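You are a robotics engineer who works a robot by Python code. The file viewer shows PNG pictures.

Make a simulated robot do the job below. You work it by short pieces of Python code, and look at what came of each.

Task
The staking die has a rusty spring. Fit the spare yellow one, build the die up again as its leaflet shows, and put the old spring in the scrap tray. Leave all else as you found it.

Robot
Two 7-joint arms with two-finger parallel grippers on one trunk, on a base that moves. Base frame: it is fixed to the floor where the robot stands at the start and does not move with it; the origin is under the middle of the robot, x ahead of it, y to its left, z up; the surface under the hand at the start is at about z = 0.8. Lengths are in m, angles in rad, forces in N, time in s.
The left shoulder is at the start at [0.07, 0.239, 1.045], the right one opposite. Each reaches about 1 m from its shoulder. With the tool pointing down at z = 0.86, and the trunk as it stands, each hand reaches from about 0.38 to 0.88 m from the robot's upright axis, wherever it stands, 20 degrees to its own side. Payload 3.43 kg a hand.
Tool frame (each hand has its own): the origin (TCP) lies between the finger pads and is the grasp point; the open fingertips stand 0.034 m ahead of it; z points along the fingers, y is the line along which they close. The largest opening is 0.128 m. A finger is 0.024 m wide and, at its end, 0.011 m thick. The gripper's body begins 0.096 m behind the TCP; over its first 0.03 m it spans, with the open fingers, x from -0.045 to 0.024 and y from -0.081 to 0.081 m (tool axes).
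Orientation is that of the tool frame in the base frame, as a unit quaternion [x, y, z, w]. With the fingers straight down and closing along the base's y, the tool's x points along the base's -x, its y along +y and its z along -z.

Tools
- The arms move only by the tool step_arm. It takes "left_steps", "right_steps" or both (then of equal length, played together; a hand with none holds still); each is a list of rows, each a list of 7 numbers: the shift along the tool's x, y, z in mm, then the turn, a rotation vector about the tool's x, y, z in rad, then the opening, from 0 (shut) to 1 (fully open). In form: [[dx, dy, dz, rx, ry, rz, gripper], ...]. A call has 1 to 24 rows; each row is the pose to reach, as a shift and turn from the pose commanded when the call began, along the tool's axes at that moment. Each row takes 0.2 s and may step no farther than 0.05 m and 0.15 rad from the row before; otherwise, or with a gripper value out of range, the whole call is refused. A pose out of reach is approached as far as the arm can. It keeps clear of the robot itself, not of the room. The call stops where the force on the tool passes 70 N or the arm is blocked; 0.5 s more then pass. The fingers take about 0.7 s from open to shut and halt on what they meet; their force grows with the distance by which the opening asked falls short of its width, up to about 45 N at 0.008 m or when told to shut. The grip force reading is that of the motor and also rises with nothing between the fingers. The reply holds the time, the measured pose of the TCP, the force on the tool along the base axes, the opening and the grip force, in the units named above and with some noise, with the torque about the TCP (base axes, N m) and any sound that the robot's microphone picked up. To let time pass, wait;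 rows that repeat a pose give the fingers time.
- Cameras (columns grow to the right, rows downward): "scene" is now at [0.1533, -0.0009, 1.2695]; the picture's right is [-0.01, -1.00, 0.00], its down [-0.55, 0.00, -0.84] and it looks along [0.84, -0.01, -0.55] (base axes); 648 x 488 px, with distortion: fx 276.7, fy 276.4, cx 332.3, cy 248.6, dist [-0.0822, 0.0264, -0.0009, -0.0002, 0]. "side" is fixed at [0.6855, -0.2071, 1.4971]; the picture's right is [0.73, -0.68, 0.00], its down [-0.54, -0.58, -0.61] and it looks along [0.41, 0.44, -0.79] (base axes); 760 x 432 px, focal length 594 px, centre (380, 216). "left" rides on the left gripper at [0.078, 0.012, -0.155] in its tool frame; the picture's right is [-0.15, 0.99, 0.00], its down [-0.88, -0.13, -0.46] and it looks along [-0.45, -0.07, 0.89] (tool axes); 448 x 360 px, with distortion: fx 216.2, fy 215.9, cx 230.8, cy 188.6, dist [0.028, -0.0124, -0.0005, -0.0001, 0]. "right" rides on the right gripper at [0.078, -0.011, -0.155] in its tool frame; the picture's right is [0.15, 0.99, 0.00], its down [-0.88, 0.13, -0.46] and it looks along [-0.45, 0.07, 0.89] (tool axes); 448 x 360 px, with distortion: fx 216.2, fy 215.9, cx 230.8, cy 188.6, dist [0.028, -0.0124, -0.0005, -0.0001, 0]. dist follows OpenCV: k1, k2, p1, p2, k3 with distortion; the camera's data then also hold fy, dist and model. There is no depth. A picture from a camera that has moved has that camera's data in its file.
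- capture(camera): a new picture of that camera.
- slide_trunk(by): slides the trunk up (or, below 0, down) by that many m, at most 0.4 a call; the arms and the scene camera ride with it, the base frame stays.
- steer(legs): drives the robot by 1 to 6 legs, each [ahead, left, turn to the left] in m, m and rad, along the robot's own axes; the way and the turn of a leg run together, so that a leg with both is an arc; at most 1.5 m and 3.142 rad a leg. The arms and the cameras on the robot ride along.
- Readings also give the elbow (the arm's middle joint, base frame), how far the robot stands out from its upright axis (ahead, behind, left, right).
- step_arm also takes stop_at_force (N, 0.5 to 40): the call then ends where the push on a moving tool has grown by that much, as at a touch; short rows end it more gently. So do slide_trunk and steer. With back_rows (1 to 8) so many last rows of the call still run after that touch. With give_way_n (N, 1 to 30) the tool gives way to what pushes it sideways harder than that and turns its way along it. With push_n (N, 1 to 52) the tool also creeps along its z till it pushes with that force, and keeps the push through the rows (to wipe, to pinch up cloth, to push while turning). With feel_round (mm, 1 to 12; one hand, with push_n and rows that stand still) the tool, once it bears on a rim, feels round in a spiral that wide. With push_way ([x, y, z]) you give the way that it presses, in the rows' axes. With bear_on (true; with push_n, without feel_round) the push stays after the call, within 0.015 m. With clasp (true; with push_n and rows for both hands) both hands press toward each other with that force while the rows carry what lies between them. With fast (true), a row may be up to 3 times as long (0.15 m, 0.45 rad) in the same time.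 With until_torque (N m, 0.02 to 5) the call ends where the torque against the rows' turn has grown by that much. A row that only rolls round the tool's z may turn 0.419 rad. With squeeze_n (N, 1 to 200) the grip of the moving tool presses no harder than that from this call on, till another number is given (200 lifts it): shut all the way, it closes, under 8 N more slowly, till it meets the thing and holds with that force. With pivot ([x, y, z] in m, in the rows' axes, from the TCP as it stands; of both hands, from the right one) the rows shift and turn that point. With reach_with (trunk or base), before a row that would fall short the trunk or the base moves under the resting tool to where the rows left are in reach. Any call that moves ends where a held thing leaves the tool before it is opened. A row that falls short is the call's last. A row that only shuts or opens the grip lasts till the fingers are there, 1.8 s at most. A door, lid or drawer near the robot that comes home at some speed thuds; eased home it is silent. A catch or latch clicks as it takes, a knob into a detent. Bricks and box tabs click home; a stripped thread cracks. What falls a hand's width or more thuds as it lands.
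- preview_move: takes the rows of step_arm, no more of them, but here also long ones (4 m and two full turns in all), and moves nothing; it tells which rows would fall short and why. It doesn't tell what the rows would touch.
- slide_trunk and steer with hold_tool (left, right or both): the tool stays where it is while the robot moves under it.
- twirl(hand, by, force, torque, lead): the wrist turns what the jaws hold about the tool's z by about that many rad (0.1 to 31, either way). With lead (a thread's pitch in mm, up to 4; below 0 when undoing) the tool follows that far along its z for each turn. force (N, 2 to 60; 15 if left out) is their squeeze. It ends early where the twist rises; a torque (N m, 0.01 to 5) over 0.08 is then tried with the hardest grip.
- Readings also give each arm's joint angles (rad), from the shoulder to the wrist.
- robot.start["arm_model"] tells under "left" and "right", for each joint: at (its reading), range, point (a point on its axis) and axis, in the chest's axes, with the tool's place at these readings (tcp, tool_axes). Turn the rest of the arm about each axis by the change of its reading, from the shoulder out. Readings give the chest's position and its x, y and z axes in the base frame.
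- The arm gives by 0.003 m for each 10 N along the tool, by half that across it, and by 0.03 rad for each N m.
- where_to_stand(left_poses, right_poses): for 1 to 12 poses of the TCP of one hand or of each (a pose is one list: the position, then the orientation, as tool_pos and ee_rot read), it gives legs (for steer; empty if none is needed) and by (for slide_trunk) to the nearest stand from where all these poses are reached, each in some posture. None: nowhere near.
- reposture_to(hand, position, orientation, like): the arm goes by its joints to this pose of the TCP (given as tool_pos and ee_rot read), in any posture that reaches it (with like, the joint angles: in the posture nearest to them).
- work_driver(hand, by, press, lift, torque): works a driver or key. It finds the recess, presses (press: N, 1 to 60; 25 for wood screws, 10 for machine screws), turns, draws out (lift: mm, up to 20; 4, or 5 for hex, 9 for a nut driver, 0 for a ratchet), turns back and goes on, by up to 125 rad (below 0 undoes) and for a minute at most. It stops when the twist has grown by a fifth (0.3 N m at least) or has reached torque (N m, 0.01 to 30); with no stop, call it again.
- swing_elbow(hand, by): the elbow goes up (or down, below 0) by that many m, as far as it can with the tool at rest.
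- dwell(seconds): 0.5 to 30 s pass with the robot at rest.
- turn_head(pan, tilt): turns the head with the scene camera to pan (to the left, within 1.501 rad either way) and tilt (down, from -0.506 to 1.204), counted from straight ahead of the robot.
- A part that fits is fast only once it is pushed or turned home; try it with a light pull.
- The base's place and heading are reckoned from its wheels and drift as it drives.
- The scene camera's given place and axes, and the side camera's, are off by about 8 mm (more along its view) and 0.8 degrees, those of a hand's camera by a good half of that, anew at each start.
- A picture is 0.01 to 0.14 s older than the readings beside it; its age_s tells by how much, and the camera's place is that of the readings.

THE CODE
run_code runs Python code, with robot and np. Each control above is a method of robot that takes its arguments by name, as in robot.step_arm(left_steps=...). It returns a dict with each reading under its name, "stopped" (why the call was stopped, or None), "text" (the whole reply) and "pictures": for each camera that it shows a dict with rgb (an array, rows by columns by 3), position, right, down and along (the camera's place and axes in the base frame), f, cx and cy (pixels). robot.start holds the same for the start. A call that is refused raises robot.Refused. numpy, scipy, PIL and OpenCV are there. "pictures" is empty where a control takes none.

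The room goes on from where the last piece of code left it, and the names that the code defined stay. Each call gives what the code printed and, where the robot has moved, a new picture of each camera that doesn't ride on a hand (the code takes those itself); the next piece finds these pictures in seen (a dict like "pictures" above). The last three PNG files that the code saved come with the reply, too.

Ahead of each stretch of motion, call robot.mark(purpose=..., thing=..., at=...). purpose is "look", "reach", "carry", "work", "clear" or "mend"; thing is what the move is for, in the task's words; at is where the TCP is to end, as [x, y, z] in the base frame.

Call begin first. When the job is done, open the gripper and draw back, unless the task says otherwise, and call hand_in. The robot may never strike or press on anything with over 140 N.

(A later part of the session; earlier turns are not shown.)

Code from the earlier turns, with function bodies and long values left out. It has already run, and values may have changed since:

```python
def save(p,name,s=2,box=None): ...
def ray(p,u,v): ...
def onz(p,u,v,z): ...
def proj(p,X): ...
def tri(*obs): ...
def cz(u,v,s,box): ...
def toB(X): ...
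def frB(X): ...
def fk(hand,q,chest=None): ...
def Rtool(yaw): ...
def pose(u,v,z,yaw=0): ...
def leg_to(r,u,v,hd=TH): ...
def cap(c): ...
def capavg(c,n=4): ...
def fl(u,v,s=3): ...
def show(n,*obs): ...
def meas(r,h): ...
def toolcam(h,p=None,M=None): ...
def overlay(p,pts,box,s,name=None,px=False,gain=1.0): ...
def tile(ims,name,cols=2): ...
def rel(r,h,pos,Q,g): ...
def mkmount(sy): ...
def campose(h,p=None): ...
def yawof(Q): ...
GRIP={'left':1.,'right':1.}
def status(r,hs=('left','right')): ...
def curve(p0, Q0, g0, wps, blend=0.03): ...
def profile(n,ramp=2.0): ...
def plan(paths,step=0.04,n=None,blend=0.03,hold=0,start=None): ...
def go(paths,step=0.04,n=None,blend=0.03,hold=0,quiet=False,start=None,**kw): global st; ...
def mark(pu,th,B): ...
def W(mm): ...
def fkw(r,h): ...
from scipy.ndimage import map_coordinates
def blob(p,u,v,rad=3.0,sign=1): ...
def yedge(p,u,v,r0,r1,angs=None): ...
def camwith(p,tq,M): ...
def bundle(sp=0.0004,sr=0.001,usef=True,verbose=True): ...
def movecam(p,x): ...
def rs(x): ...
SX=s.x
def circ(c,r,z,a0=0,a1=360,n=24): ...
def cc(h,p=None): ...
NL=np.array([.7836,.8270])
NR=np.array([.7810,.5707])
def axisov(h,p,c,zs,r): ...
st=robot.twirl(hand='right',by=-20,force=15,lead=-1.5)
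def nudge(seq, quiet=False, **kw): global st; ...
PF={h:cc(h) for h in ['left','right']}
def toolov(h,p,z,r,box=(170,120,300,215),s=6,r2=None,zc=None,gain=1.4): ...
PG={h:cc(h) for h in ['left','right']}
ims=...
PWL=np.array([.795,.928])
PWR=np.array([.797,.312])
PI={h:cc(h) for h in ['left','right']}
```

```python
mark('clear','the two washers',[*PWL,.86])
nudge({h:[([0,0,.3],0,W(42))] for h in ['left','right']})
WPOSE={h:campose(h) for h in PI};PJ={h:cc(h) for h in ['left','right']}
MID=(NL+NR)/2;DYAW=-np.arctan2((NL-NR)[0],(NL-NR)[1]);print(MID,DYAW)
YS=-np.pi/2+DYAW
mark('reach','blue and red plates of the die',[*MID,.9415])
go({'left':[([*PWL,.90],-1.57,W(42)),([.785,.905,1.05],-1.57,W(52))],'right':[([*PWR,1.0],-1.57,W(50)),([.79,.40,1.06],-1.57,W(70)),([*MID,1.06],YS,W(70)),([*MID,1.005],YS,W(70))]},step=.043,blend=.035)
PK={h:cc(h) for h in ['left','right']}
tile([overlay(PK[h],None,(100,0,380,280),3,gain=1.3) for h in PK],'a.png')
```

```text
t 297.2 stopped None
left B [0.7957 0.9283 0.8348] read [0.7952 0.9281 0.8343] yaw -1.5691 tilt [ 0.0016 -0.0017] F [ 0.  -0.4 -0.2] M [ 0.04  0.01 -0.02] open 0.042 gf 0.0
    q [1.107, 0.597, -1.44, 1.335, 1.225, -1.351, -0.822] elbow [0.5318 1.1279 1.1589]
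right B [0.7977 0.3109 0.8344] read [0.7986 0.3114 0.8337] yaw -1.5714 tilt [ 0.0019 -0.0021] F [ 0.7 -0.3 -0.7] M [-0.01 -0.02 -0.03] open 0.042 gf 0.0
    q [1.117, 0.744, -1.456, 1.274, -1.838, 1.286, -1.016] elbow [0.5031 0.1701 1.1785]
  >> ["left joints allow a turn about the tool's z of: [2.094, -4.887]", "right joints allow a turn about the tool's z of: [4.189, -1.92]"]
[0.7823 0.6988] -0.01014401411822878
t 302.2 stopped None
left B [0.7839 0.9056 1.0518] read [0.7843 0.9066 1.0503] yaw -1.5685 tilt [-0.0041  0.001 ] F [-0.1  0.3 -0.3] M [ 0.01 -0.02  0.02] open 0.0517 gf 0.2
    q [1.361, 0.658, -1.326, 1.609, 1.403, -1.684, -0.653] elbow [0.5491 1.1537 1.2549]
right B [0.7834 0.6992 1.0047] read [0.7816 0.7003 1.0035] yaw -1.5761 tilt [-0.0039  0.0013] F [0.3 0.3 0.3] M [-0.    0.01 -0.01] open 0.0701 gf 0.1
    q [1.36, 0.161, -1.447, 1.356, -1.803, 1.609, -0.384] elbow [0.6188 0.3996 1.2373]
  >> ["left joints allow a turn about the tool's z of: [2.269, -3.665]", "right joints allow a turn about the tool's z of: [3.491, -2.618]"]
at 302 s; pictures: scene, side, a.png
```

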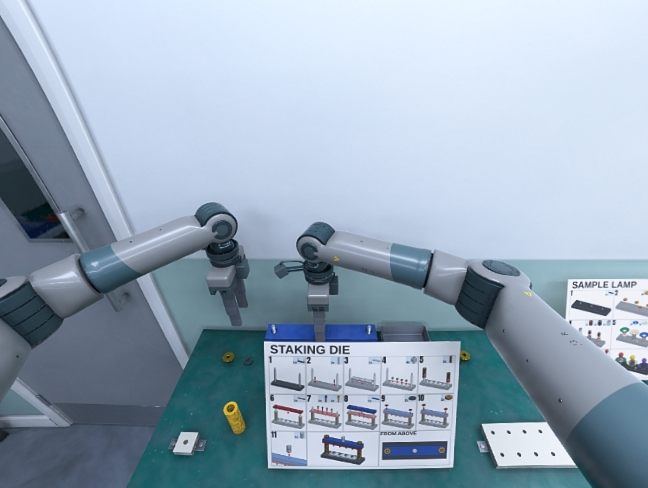

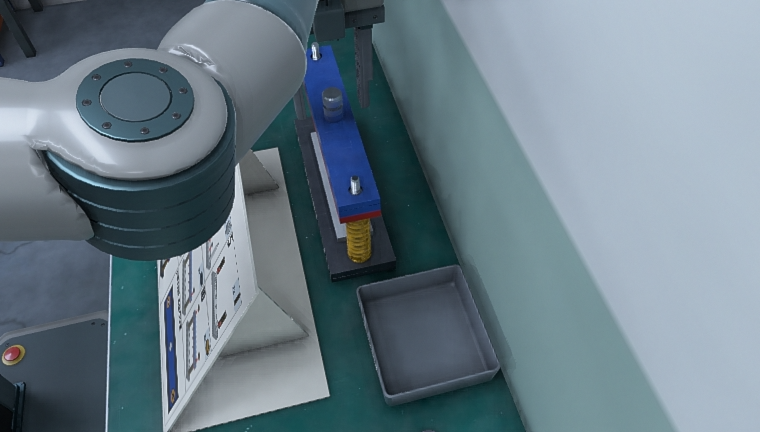

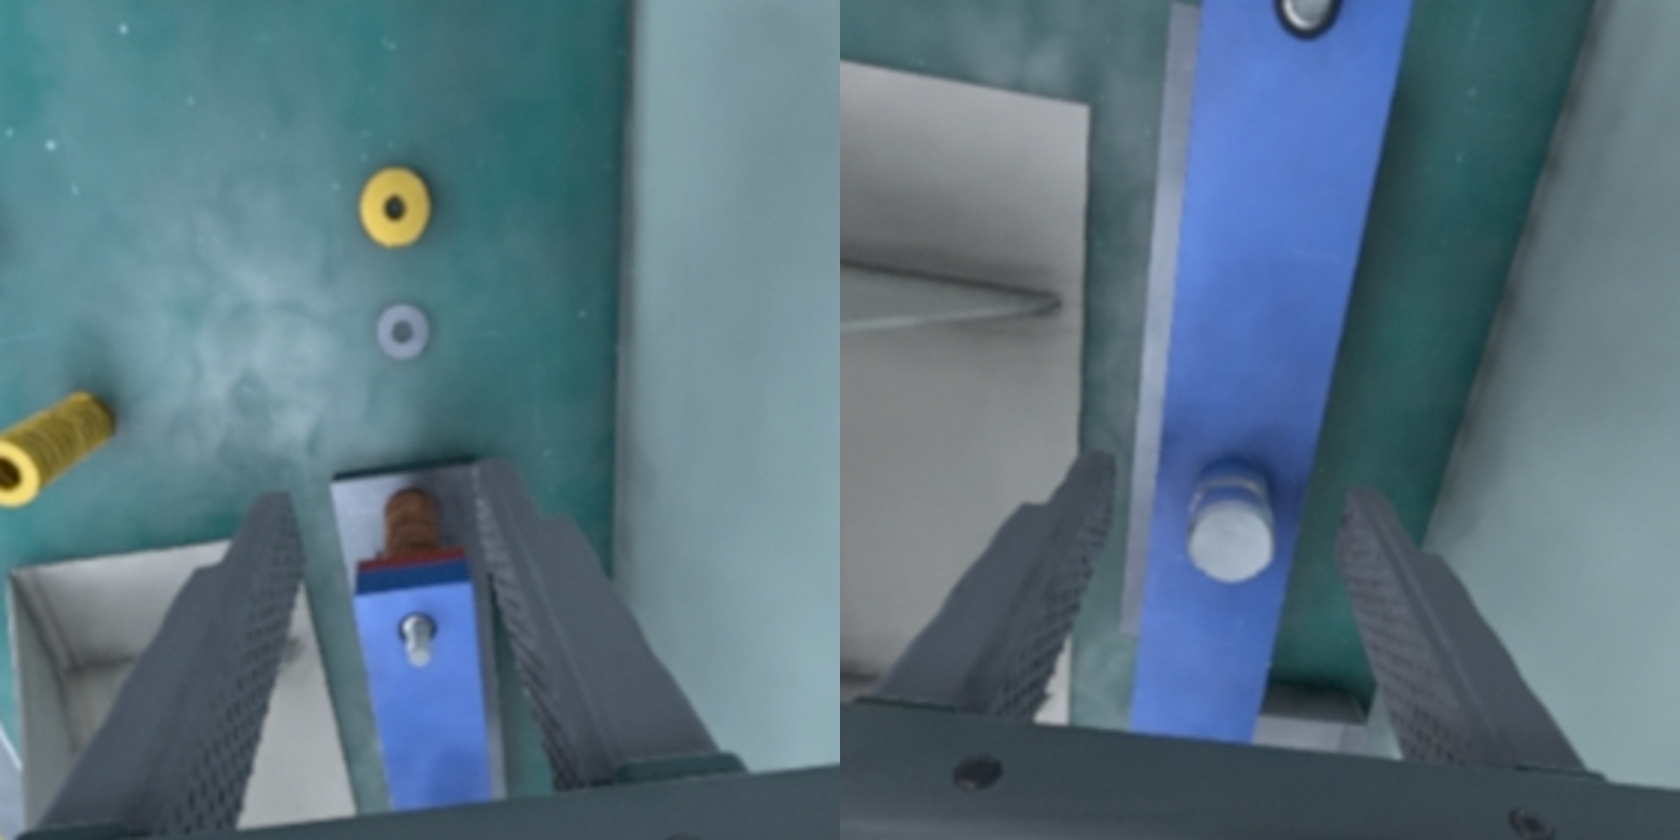

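```python
def ontool(q,u,v,z):
    o,r=ray(q,u,v);return o+r*(z-o[2])/r[2]
def blueedges(h,p,z,xs,hw=.025,y0=0,sl=0):
    q=toolcam(h,p);im=p['rgb'].astype(float);g=im[...,2]-(im[...,0]+im[...,1])/2;out={}
    for s_ in (-1,1):
        E=[]
        for x in xs:
            ys=y0+sl*x+s_*np.arange(hw-.006,hw+.006,.0001);uv=proj(q,[[x,y,z] for y in ys])
            I=map_coordinates(g,[uv[:,1],uv[:,0]],order=3,mode='nearest');I=np.convolve(I,np.ones(7)/7,'same');k=np.argmin(np.gradient(I)[6:-6])+6;E.append(ys[k])
        c=np.polyfit(xs,E,1);out[s_]=(c,np.std(np.polyval(c,xs)-E))
    return out
for z in (.0455,.049): print(z,blueedges('right',PK['right'],z,np.arange(-.04,.12,.005)))
q=toolcam('right',PK['right'])
for z in (.005,.008,.011): print('shank top',ontool(q,*cz(1231-840,541,3,(100,0)),z),ontool(q,*cz(1273-840,541,3,(100,0)),z)-ontool(q,*cz(1189-840,541,3,(100,0)),z))
print('hole edge',ontool(q,*cz(1306-840,40,3,(100,0)),.047),ontool(q,*cz(1273-840,3,3,(100,0)),.047),ontool(q,*cz(1343-840,3,3,(100,0)),.047))
sK=movecam(cap('side'),SX)
tile([overlay(sK,None,(335,165,385,225),14,gain=1.5),overlay(PK['left'],None,(210,180,270,235),14,gain=1.3)],'a.png')
```

```text
0.0455 {-1: (array([ 0.006 , -0.0249]), np.float64(0.00021635682951077052)), 1: (array([0.0061, 0.0254]), np.float64(0.0001624559352617174))}
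0.049 {-1: (array([ 0.0068, -0.0251]), np.float64(0.00019947767318785153)), 1: (array([0.0069, 0.026 ]), np.float64(0.00013725943698894363))}
shank top [0.0012 0.0003 0.005 ] [0.0033 0.0232 0.    ]
shank top [-0.0002  0.0005  0.008 ] [0.0033 0.0236 0.    ]
shank top [-0.0015  0.0007  0.011 ] [0.0034 0.0241 0.    ]
hole edge [0.121  0.0022 0.047 ] [ 0.1268 -0.0071  0.047 ] [0.1292 0.0098 0.047 ]
at 302 s; pictures: a.png
```

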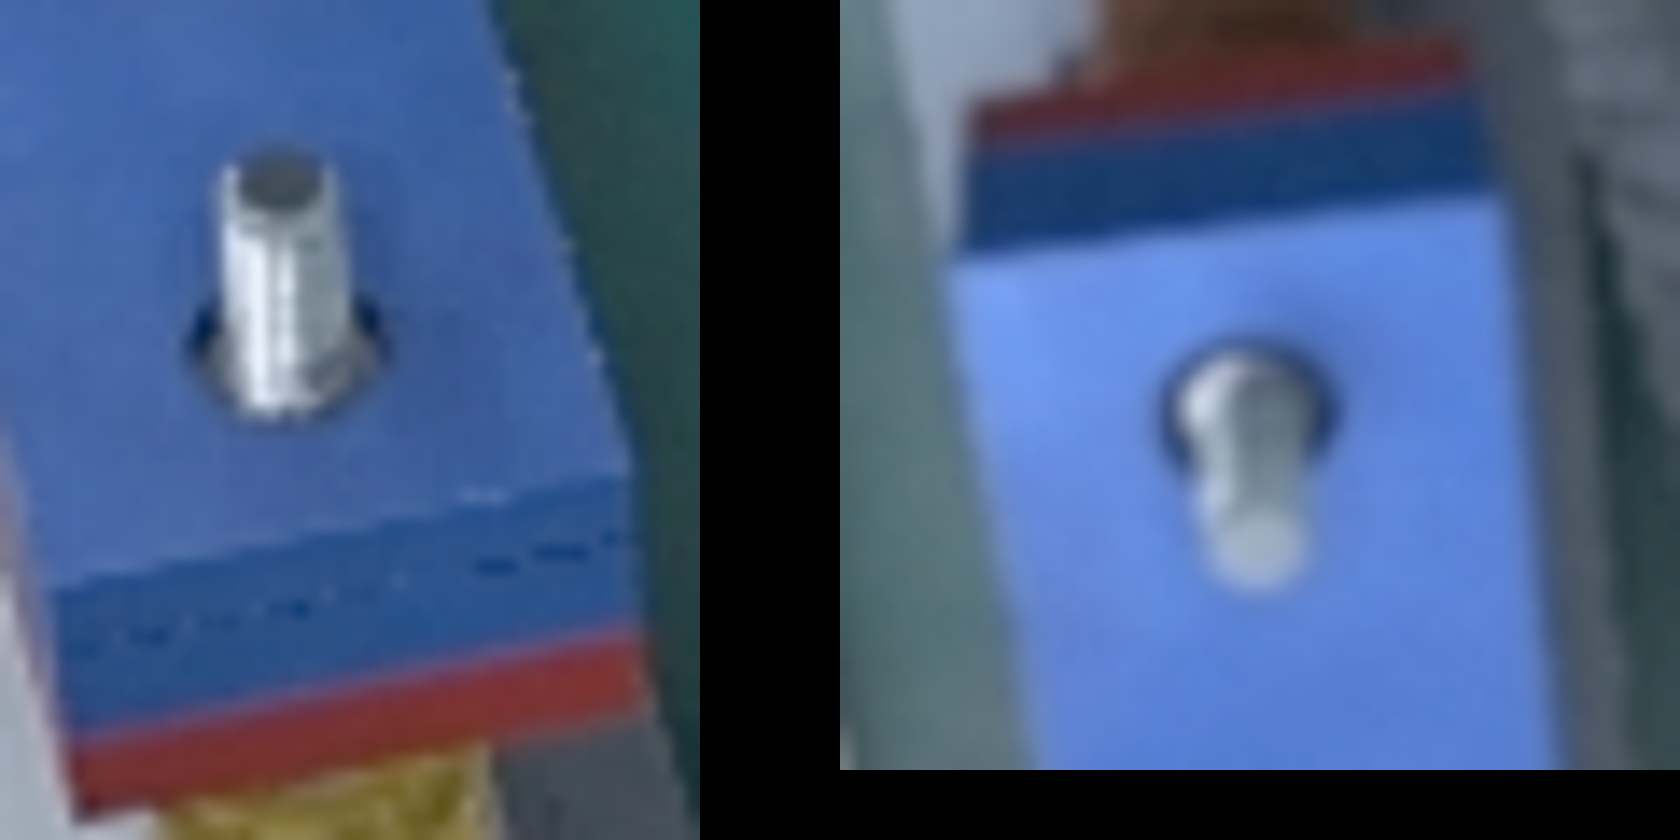

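```python
go({'right':[([.7835,.699,.9415],-1.582,W(62))]},step=.02)
PL=cc('right')
print(blueedges('right',PL,-.0175,np.arange(.03,.095,.003)))
overlay(PL,None,(100,0,380,280),3,'a.png',gain=1.3)
```

```text
t 303.8 stopped None
right B [0.7824 0.6993 0.9414] read [0.7833 0.6991 0.9411] yaw -1.5853 tilt [0.0008 0.0054] F [-0.5 -0.7 -0.2] M [ 0.01 -0.04  0.  ] open 0.0619 gf 0.1
    q [1.285, 0.147, -1.492, 1.297, -1.857, 1.531, -0.408] elbow [0.6104 0.4066 1.2024]
  >> ["right joints allow a turn about the tool's z of: [3.84, -2.618]"]
{-1: (array([-0.0059, -0.0242]), np.float64(7.161773627295814e-05)), 1: (array([-0.0009,  0.0259]), np.float64(6.326016087884288e-05))}
at 304 s; pictures: scene, side, a.png
```

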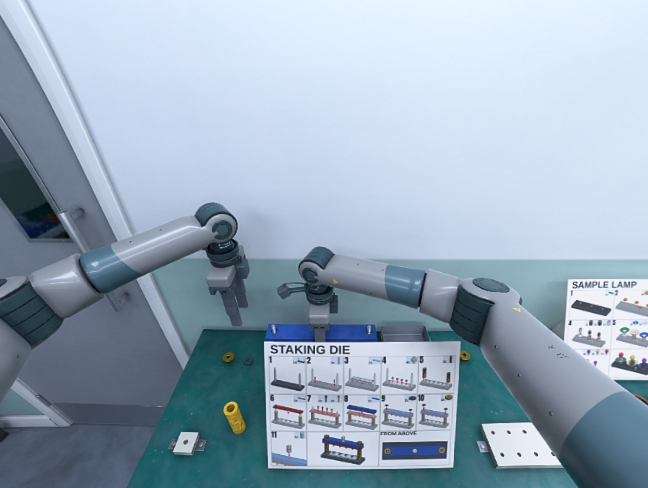

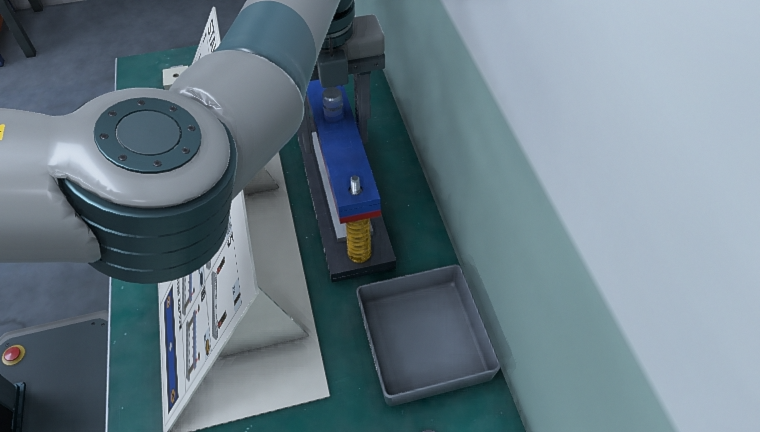

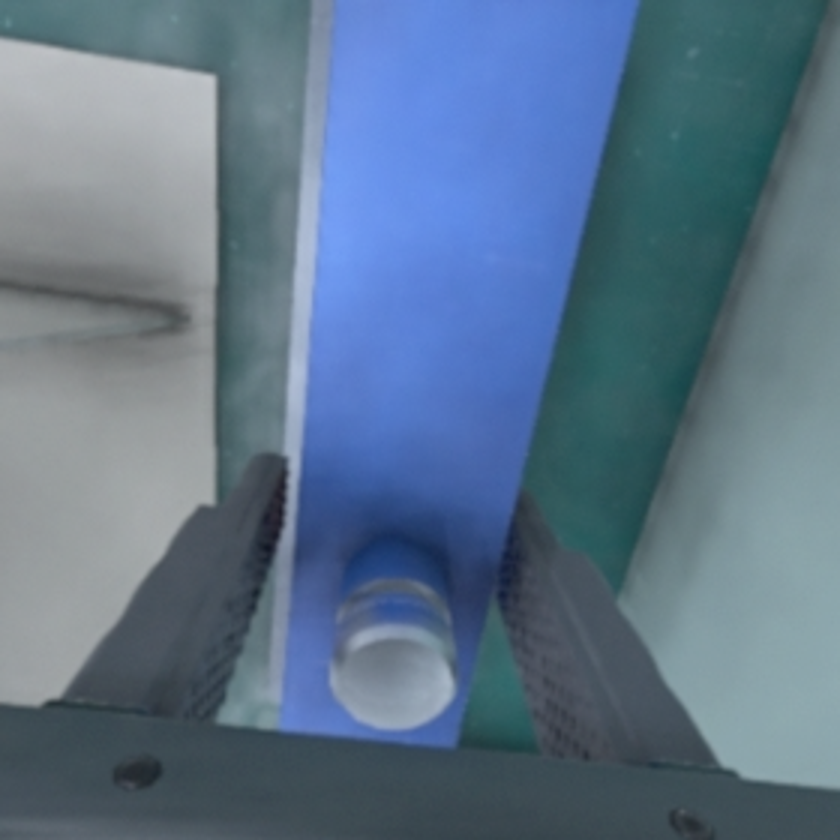

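```python
nudge({'right':[([.5,0,0],.002,W(54)),([.5,0,0],.002,0),([.5,0,0],.002,0),([.5,0,0],.002,0)]},squeeze_n=200)
G0=campose('right');G0r=meas(st,'right');PM={h:cc(h) for h in ['left','right']};sM=movecam(cap('side'),SX);cM=cap('scene')
if .044<st['right_opening']<.052 and np.linalg.norm(st['right_ft_force'])<10:
    mark('carry','blue and red plates with the punches (off the posts)',[.7825,.585,1.04])
    nudge({'right':[([0,0,z],0,0) for z in (2,6,10,14,14,14)]},stop_at_force=35)
    PN={h:cc(h) for h in ['left','right']};sN=movecam(cap('side'),SX)
    tile([overlay(sM,None,(320,155,400,245),8,gain=1.5),overlay(sN,None,(320,155,400,245),8,gain=1.5),overlay(PM['left'],None,(200,160,280,245),8,gain=1.3),overlay(PN['left'],None,(200,160,280,245),8,gain=1.3)],'a.png')
```

```text
t 305.1 stopped None
right B [0.7819 0.6977 0.941 ] read [0.7823 0.6998 0.9407] yaw -1.5848 tilt [0.0015 0.0015] F [ 2.8  0.1 -0.5] M [ 0.03 -0.06  0.02] open 0.0503 gf 44.8
    q [1.285, 0.15, -1.491, 1.297, -1.857, 1.527, -0.41] elbow [0.6076 0.4056 1.204 ]
  >> ["right joints allow a turn about the tool's z of: [3.84, -2.618]"]
t 306.7 stopped None
right B [0.782  0.6983 0.9558] read [0.7839 0.6993 0.9549] yaw -1.5856 tilt [0.0038 0.0013] F [ -0.5  -0.1 -14.6] M [ 0.   -0.02 -0.03] open 0.0503 gf 45.3
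    q [1.302, 0.152, -1.482, 1.312, -1.841, 1.548, -0.401] elbow [0.6116 0.4028 1.2111]
  >> ["right joints allow a turn about the tool's z of: [3.665, -2.618]"]
at 307 s; pictures: scene, side, a.png
```

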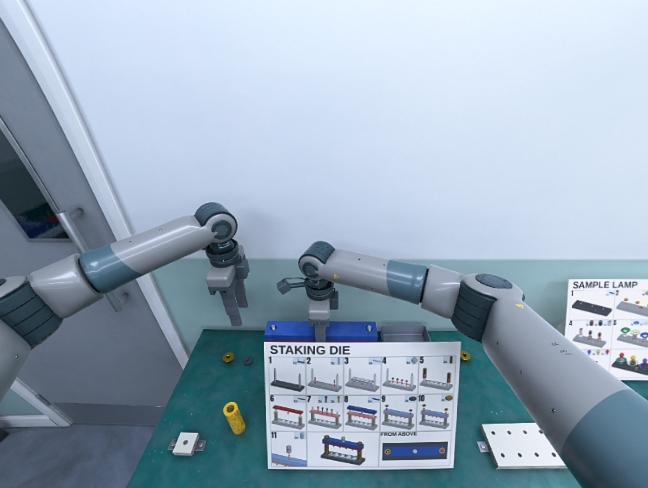

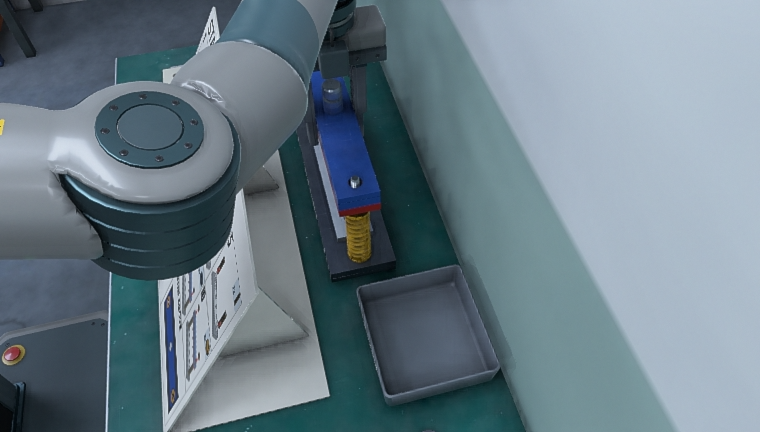

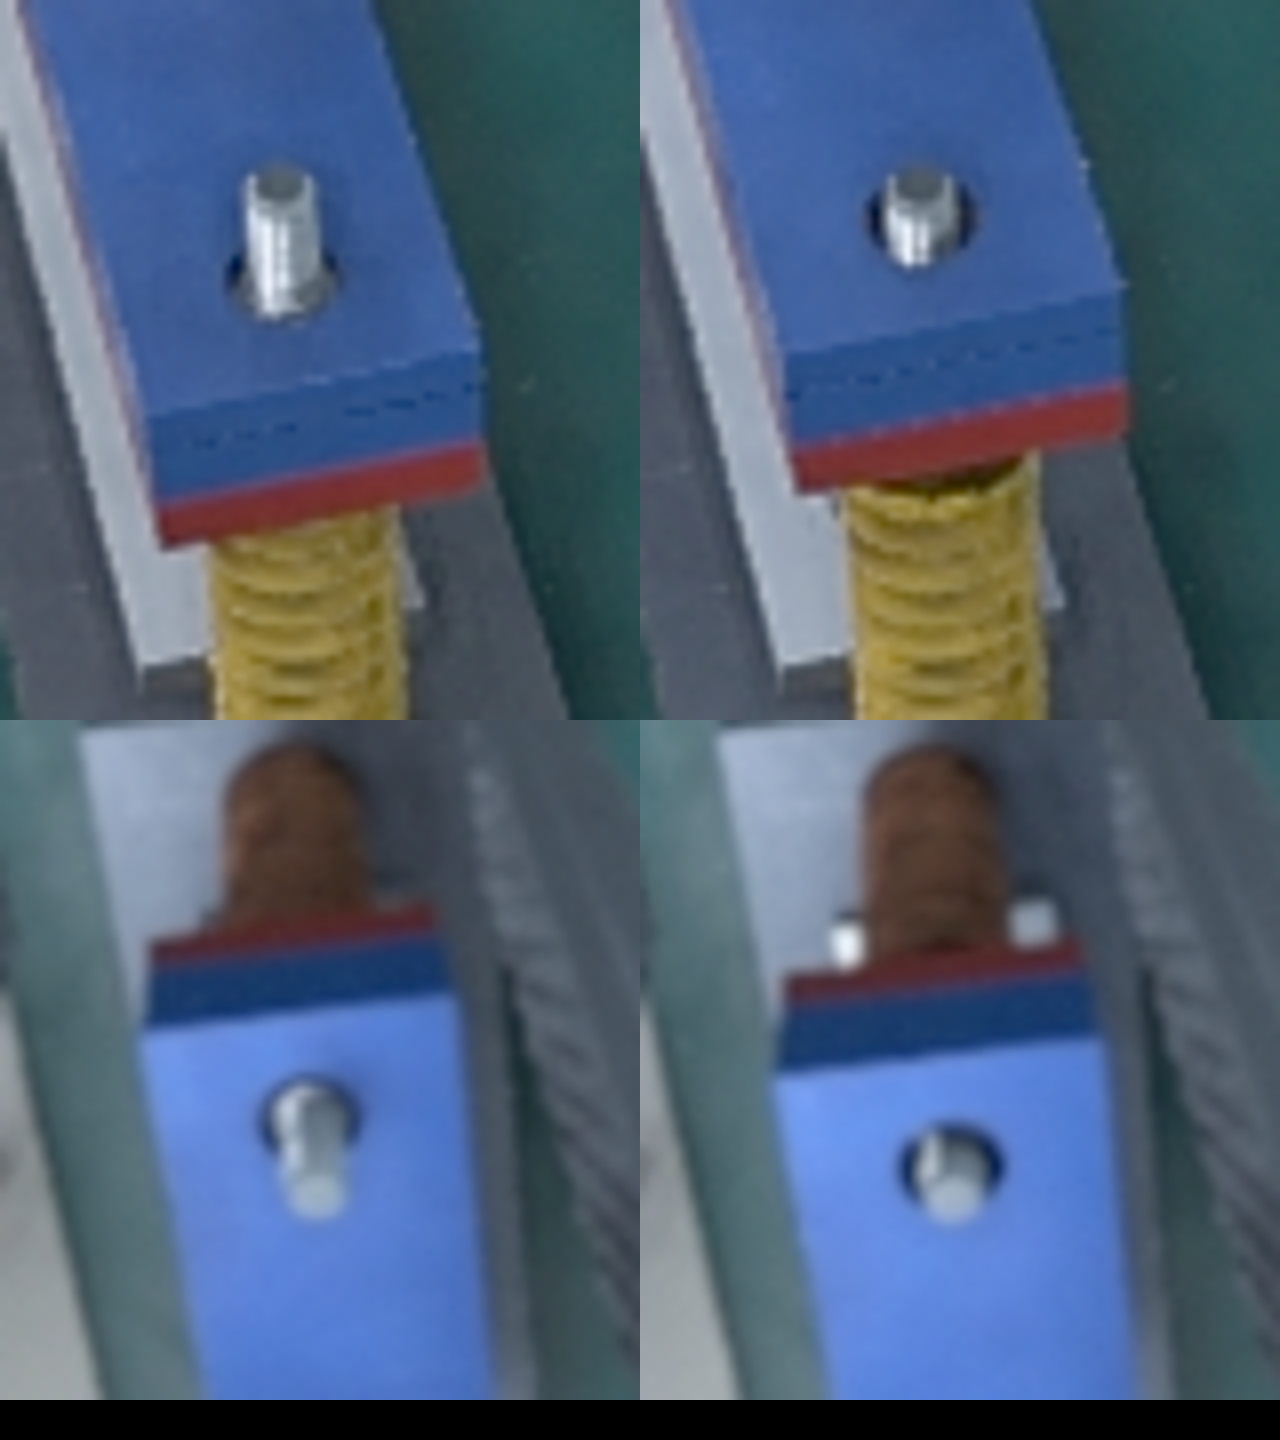

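```python
nudge({'right':[([0,0,z],0,0) for z in (3,9,16,23,30,37,42,44)]},stop_at_force=12)
G1=campose('right');G1r=meas(st,'right');PO={h:cc(h) for h in ['left','right']};sO=movecam(cap('side'),SX)
tile([overlay(sO,None,(310,105,400,235),6,gain=1.5),overlay(PO['left'],None,(190,160,290,270),7,gain=1.3),overlay(PN['right'],None,(170,140,290,260),6,gain=1.3),overlay(PO['right'],None,(170,140,290,260),6,gain=1.3)],'a.png')
```

```text
t 309.1 stopped None
right B [0.7825 0.6985 1.0004] read [0.7835 0.7007 0.9989] yaw -1.5852 tilt [0.0036 0.0007] F [  0.7   0.2 -14.7] M [-0.04 -0.    0.01] open 0.0503 gf 44.8
    q [1.36, 0.161, -1.454, 1.349, -1.796, 1.604, -0.379] elbow [0.618  0.398  1.2353]
  >> ["right joints allow a turn about the tool's z of: [3.491, -2.618]"]
at 309 s; pictures: scene, side, a.png
```

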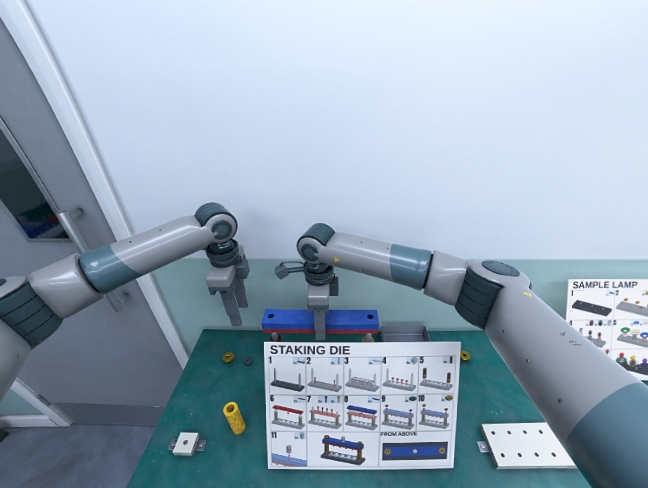

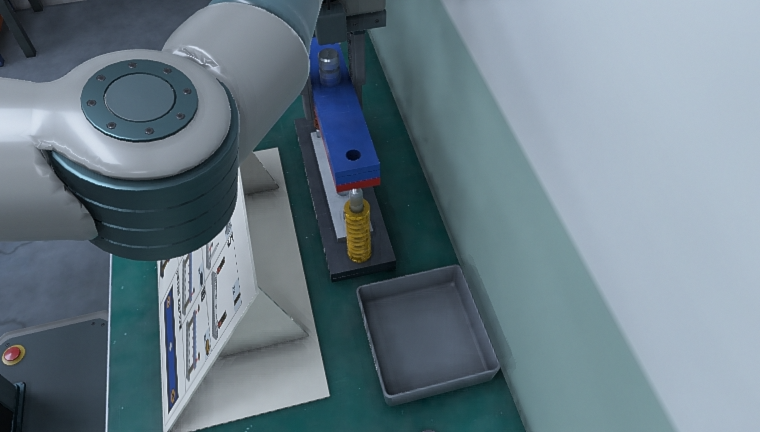

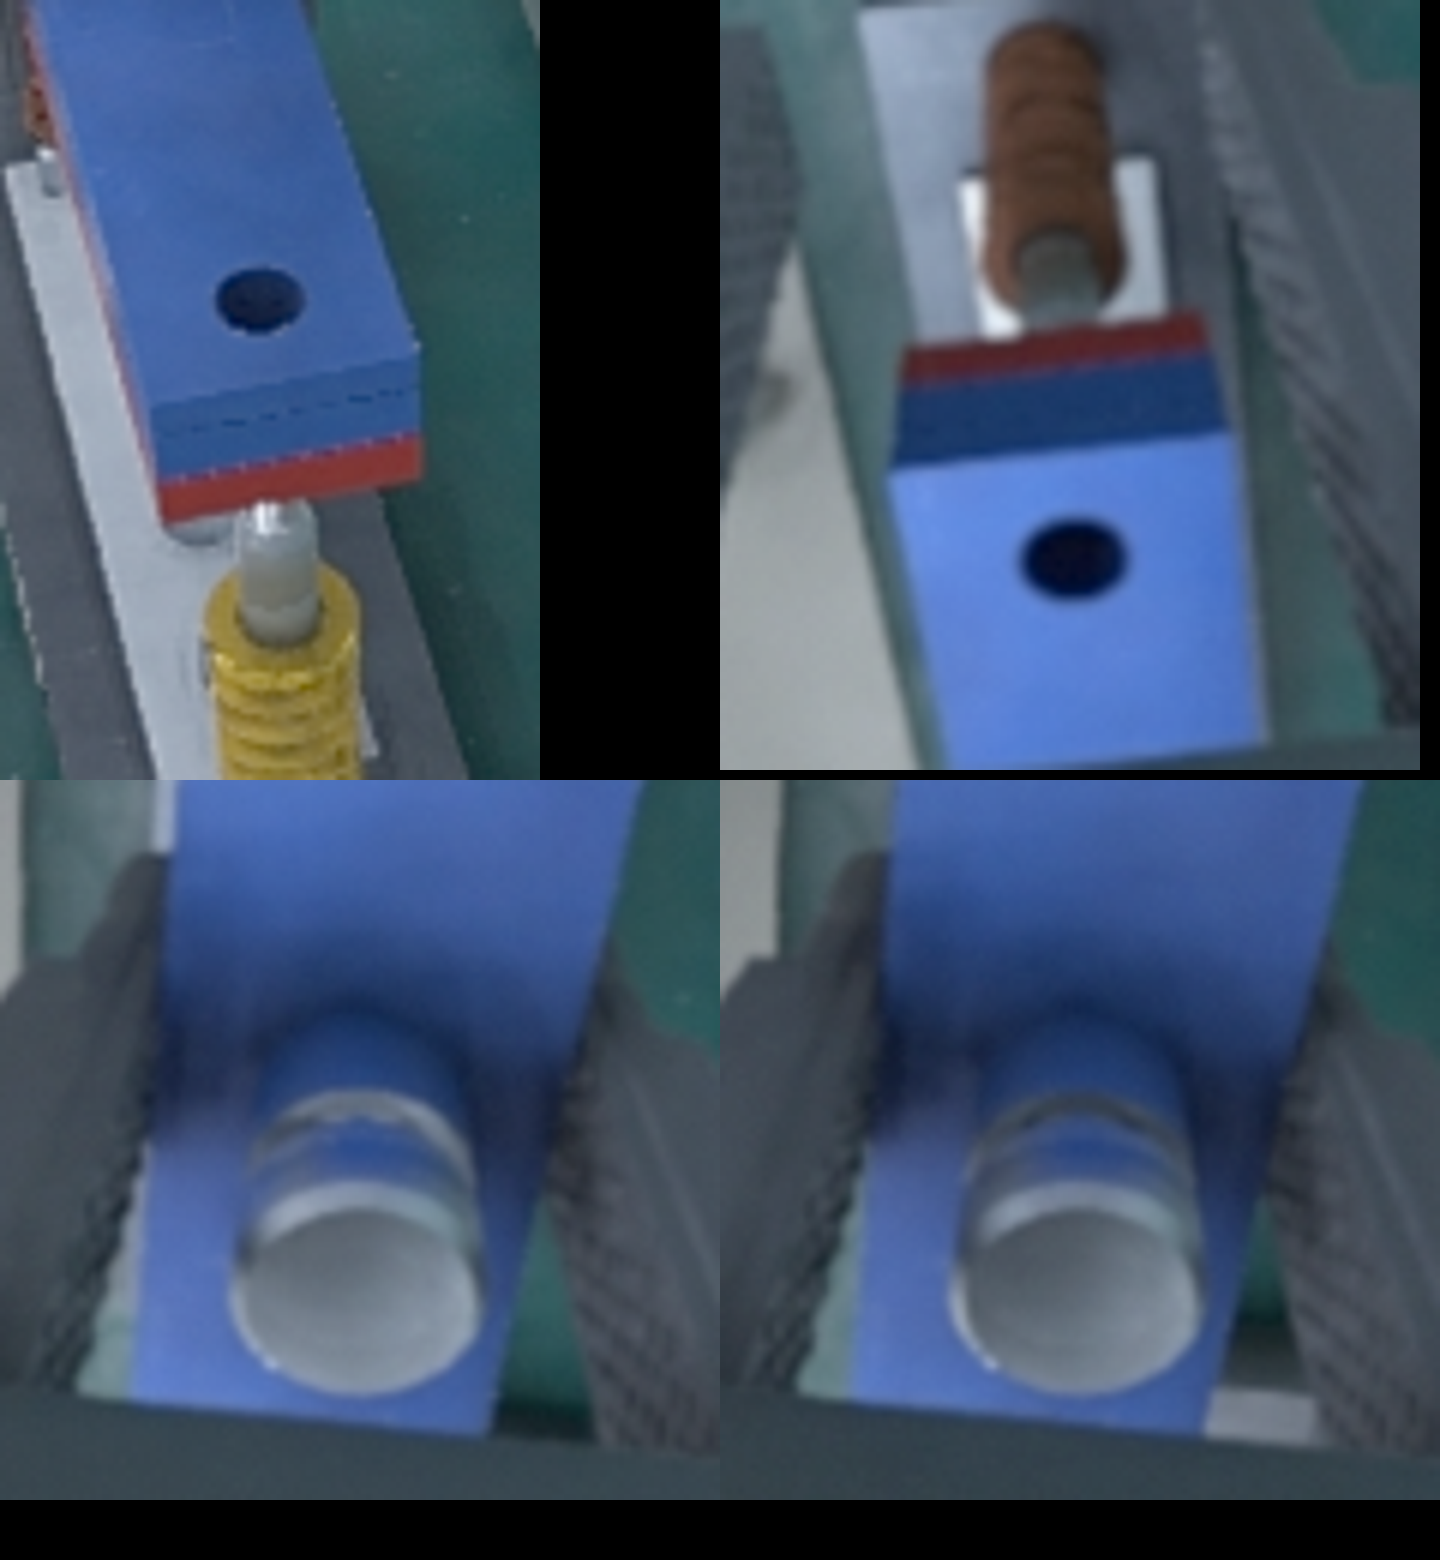

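```python
RET=np.zeros(3)
t,Q=campose('right');tB=toB(t)
rr=plan({'right':[(tB+[0,0,.046],None,0),(tB+[0,-.115,.046],None,0)]},n=11,blend=.012)['right_steps']
lr=plan({'left':[([.7845,.835,1.03],-1.57,W(50)),([.7845,.827,.985],-1.57,W(50))]},n=7,blend=.02)['left_steps']
w=7
lr=[[0,0,0,0,0,0,GRIP['left']]]*w+lr;rr=rr+[rr[-1]]*(len(lr)-len(rr))
RET+=rr[-1][:3];print(RET,np.array(rr)[:,:3].round(0).tolist(),np.array(lr)[:,:3].round(0).tolist())
st=robot.step_arm(left_steps=lr,right_steps=rr);GRIP['left']=W(50);status(st)
PP={h:cc(h) for h in ['left','right']};cP=cap('scene');sP=movecam(cap('side'),SX)
tile([toolov('left',PP['left'],.985-.927,.016,r2=.005,zc=.985-.979,box=(160,100,300,220)),overlay(PP['right'],None,(170,140,290,260),6,gain=1.3),overlay(cP,None,(290,270,430,350),6,gain=1.3)],'a.png')
```

```text
[-115.0204    1.4873  -45.9249] [[-0.0, -0.0, -6.0], [-0.0, -0.0, -21.0], [-0.0, -0.0, -37.0], [-9.0, -0.0, -46.0], [-26.0, 0.0, -46.0], [-43.0, 0.0, -46.0], [-60.0, 1.0, -46.0], [-77.0, 1.0, -46.0], [-94.0, 1.0, -46.0], [-109.0, 1.0, -46.0], [-115.0, 1.0, -46.0], [-115.0, 1.0, -46.0], [-115.0, 1.0, -46.0], [-115.0, 1.0, -46.0]] [[0.0, 0.0, 0.0], [0.0, 0.0, 0.0], [0.0, 0.0, 0.0], [0.0, 0.0, 0.0], [0.0, 0.0, 0.0], [0.0, 0.0, 0.0], [0.0, 0.0, 0.0], [-8.0, 0.0, 2.0], [-26.0, 0.0, 7.0], [-47.0, 1.0, 13.0], [-66.0, 1.0, 22.0], [-75.0, 1.0, 39.0], [-79.0, 1.0, 57.0], [-80.0, 1.0, 65.0]]
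t 313.1 stopped None
left B [0.7849 0.8273 0.984 ] read [0.7856 0.8286 0.9831] yaw -1.5686 tilt [ 0.0002 -0.0031] F [-0.5  2.1 -0.3] M [0.02 0.01 0.03] open 0.0507 gf 0.1
    q [1.29, 0.51, -1.384, 1.55, 1.319, -1.607, -0.56] elbow [0.5737 1.0939 1.2185]
right B [0.7832 0.5845 1.045 ] read [0.7822 0.5856 1.0451] yaw -1.5847 tilt [0.0047 0.0004] F [ -0.3   0.4 -15. ] M [ 0.01 -0.03  0.01] open 0.0503 gf 45.6
    q [1.407, 0.405, -1.41, 1.541, -1.728, 1.662, -0.436] elbow [0.6007 0.2998 1.2607]
  >> ["left joints allow a turn about the tool's z of: [2.443, -3.665]", "right joints allow a turn about the tool's z of: [3.491, -2.443]"]
at 313 s; pictures: scene, side, a.png
```

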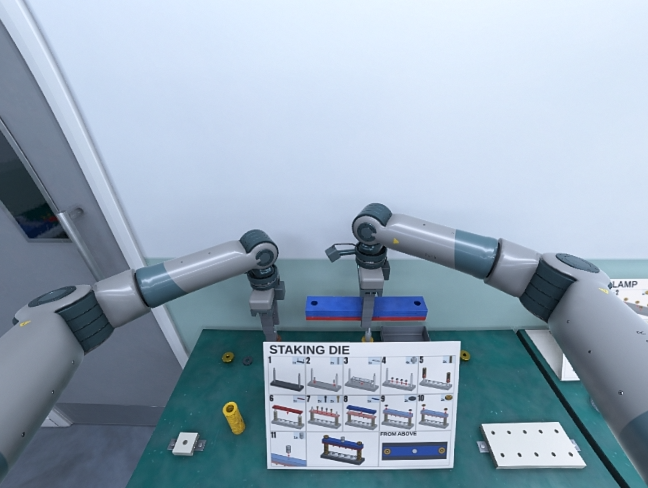

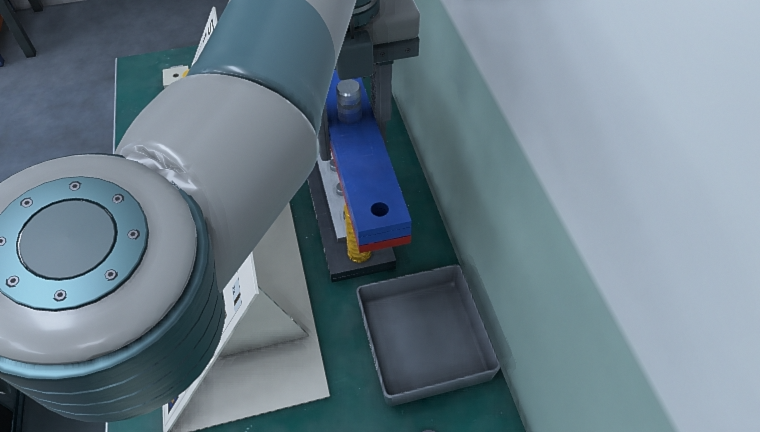

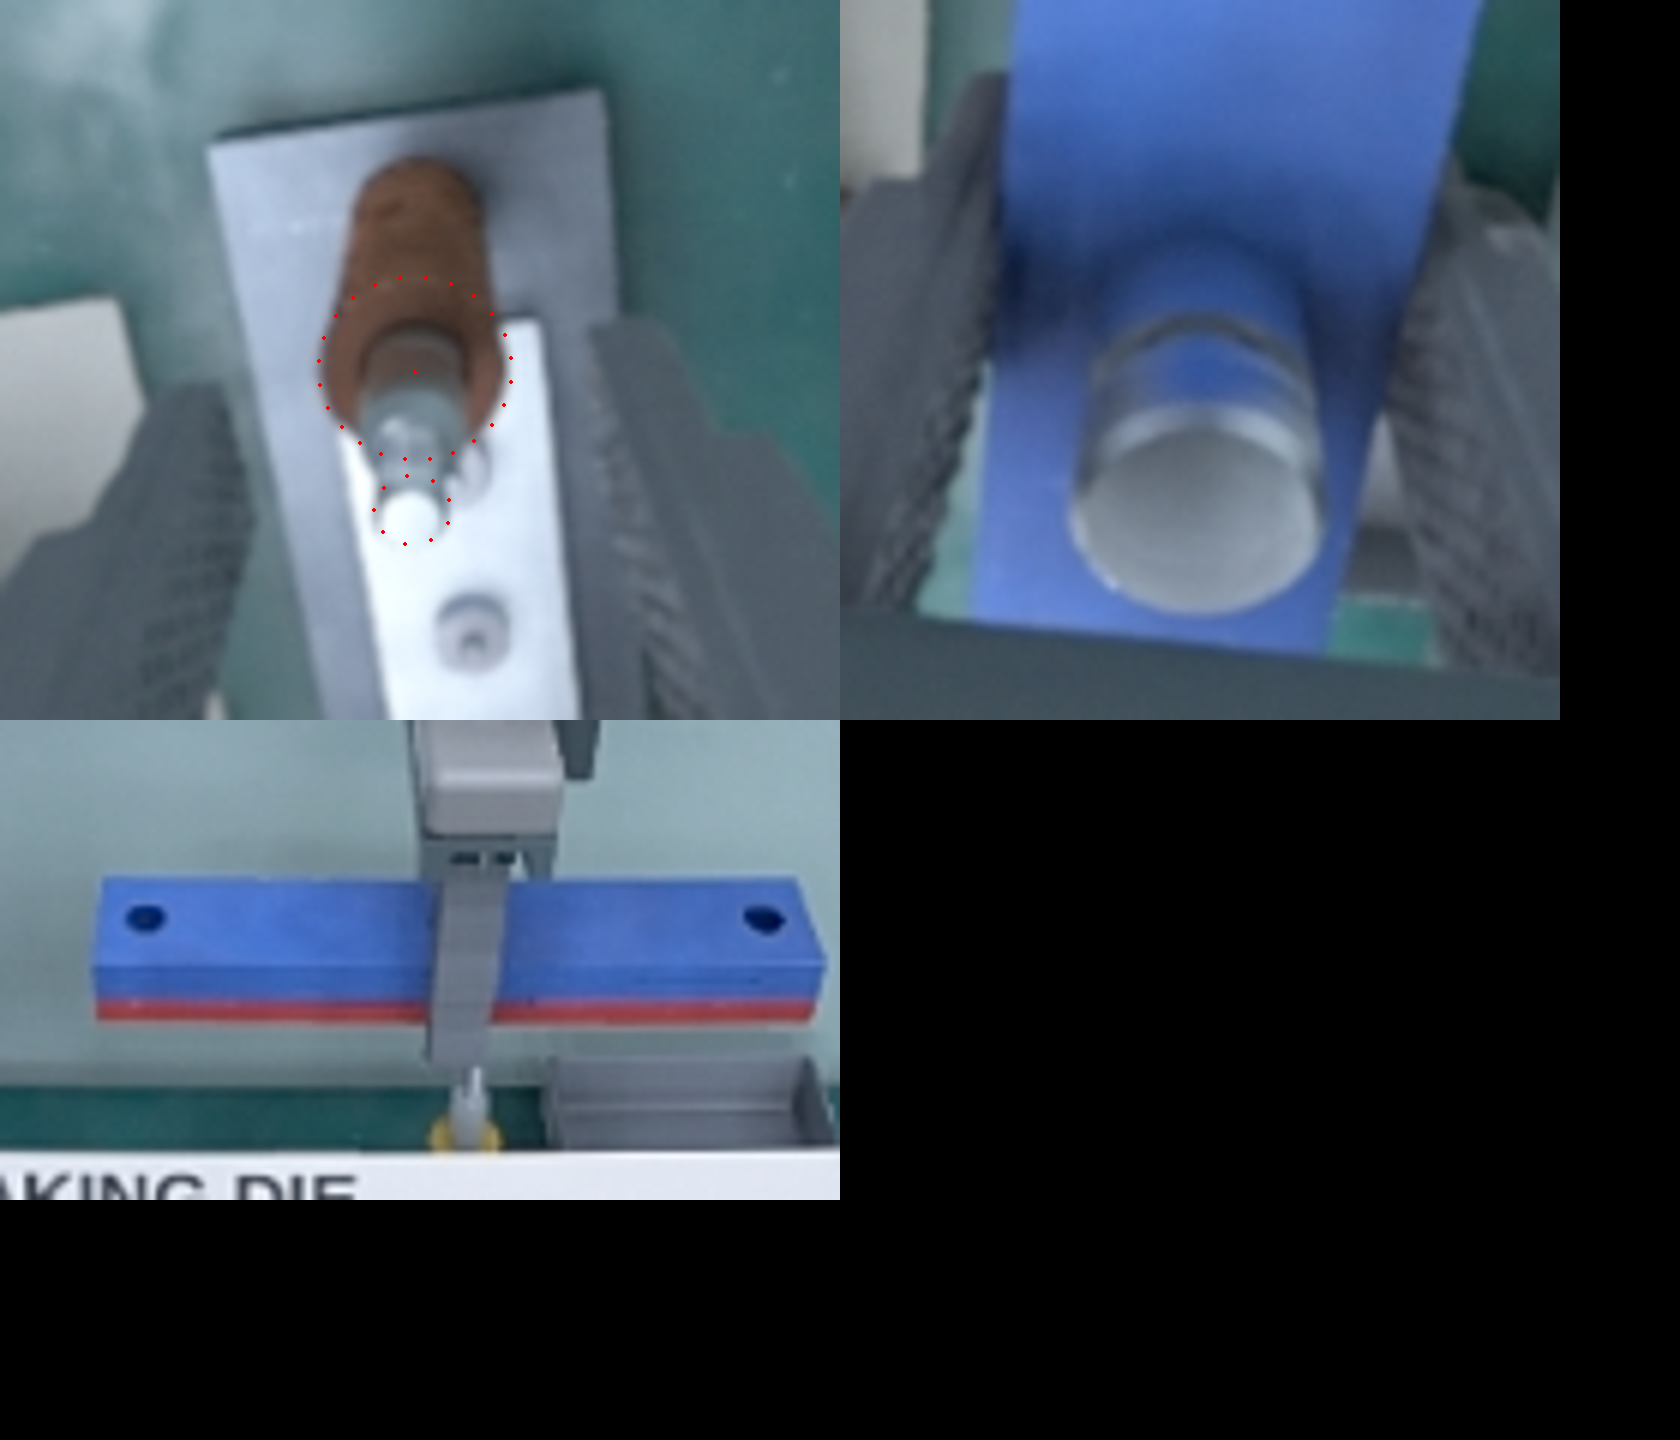

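```python
mark('reach','rusty spring',[.7846,.827,.925])
nudge({'left':[([0,0,z],0,g) for z,g in [(-8,W(50)),(-24,W(48)),(-42,W(46)),(-55,W(44)),(-59,W(42)),(-59,0),(-59,0)]]},squeeze_n=22)
S0=campose('left');PQ=cc('left')
ims=[toolov('left',PQ,.925-.927,.016,box=(160,110,300,250))]
if .027<st['left_opening']<.035 and np.linalg.norm(st['left_ft_force'])<8:
    mark('carry','rusty spring (off its post, to the bench)',[.69,1.0,.905])
    nudge({'left':[([0,0,z],0,0) for z in (4,14,32,54,78,102,126,146,160,168,170)]})
    S1=campose('left');PR=cc('left');ims.append(toolov('left',PR,.925-.927,.016,box=(160,90,300,230)))
ims.append(overlay(cc('right'),None,(170,140,290,260),6,gain=1.3));ims.append(overlay(cap('scene'),None,(230,260,370,360),6,gain=1.3))
tile(ims,'a.png');print(st['right_ft_force'],st['right_opening'])
```

```text
t 315.7 stopped None
left B [0.7851 0.8254 0.9246] read [0.7856 0.8261 0.925 ] yaw -1.5692 tilt [-0.0009 -0.0031] F [-2.4 -1.2  0.1] M [-0.04 -0.03 -0.01] open 0.0302 gf 22.6
    q [1.211, 0.49, -1.41, 1.494, 1.251, -1.531, -0.588] elbow [0.5662 1.0881 1.1891]
  >> ["left joints allow a turn about the tool's z of: [2.443, -3.84]"]
t 318.3 stopped None
left B [0.7849 0.8257 1.0954] read [0.7862 0.8258 1.0953] yaw -1.5673 tilt [-0.0008 -0.0026] F [-0.1  0.2 -2.3] M [-0.04 -0.01  0.03] open 0.0302 gf 22.3
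    q [1.445, 0.511, -1.326, 1.585, 1.456, -1.752, -0.525] elbow [0.5825 1.0969 1.2792]
  >> ["left joints allow a turn about the tool's z of: [2.443, -3.491]"]
[0.0, 0.1, -14.5] 0.0503
at 318 s; pictures: scene, side, a.png
```

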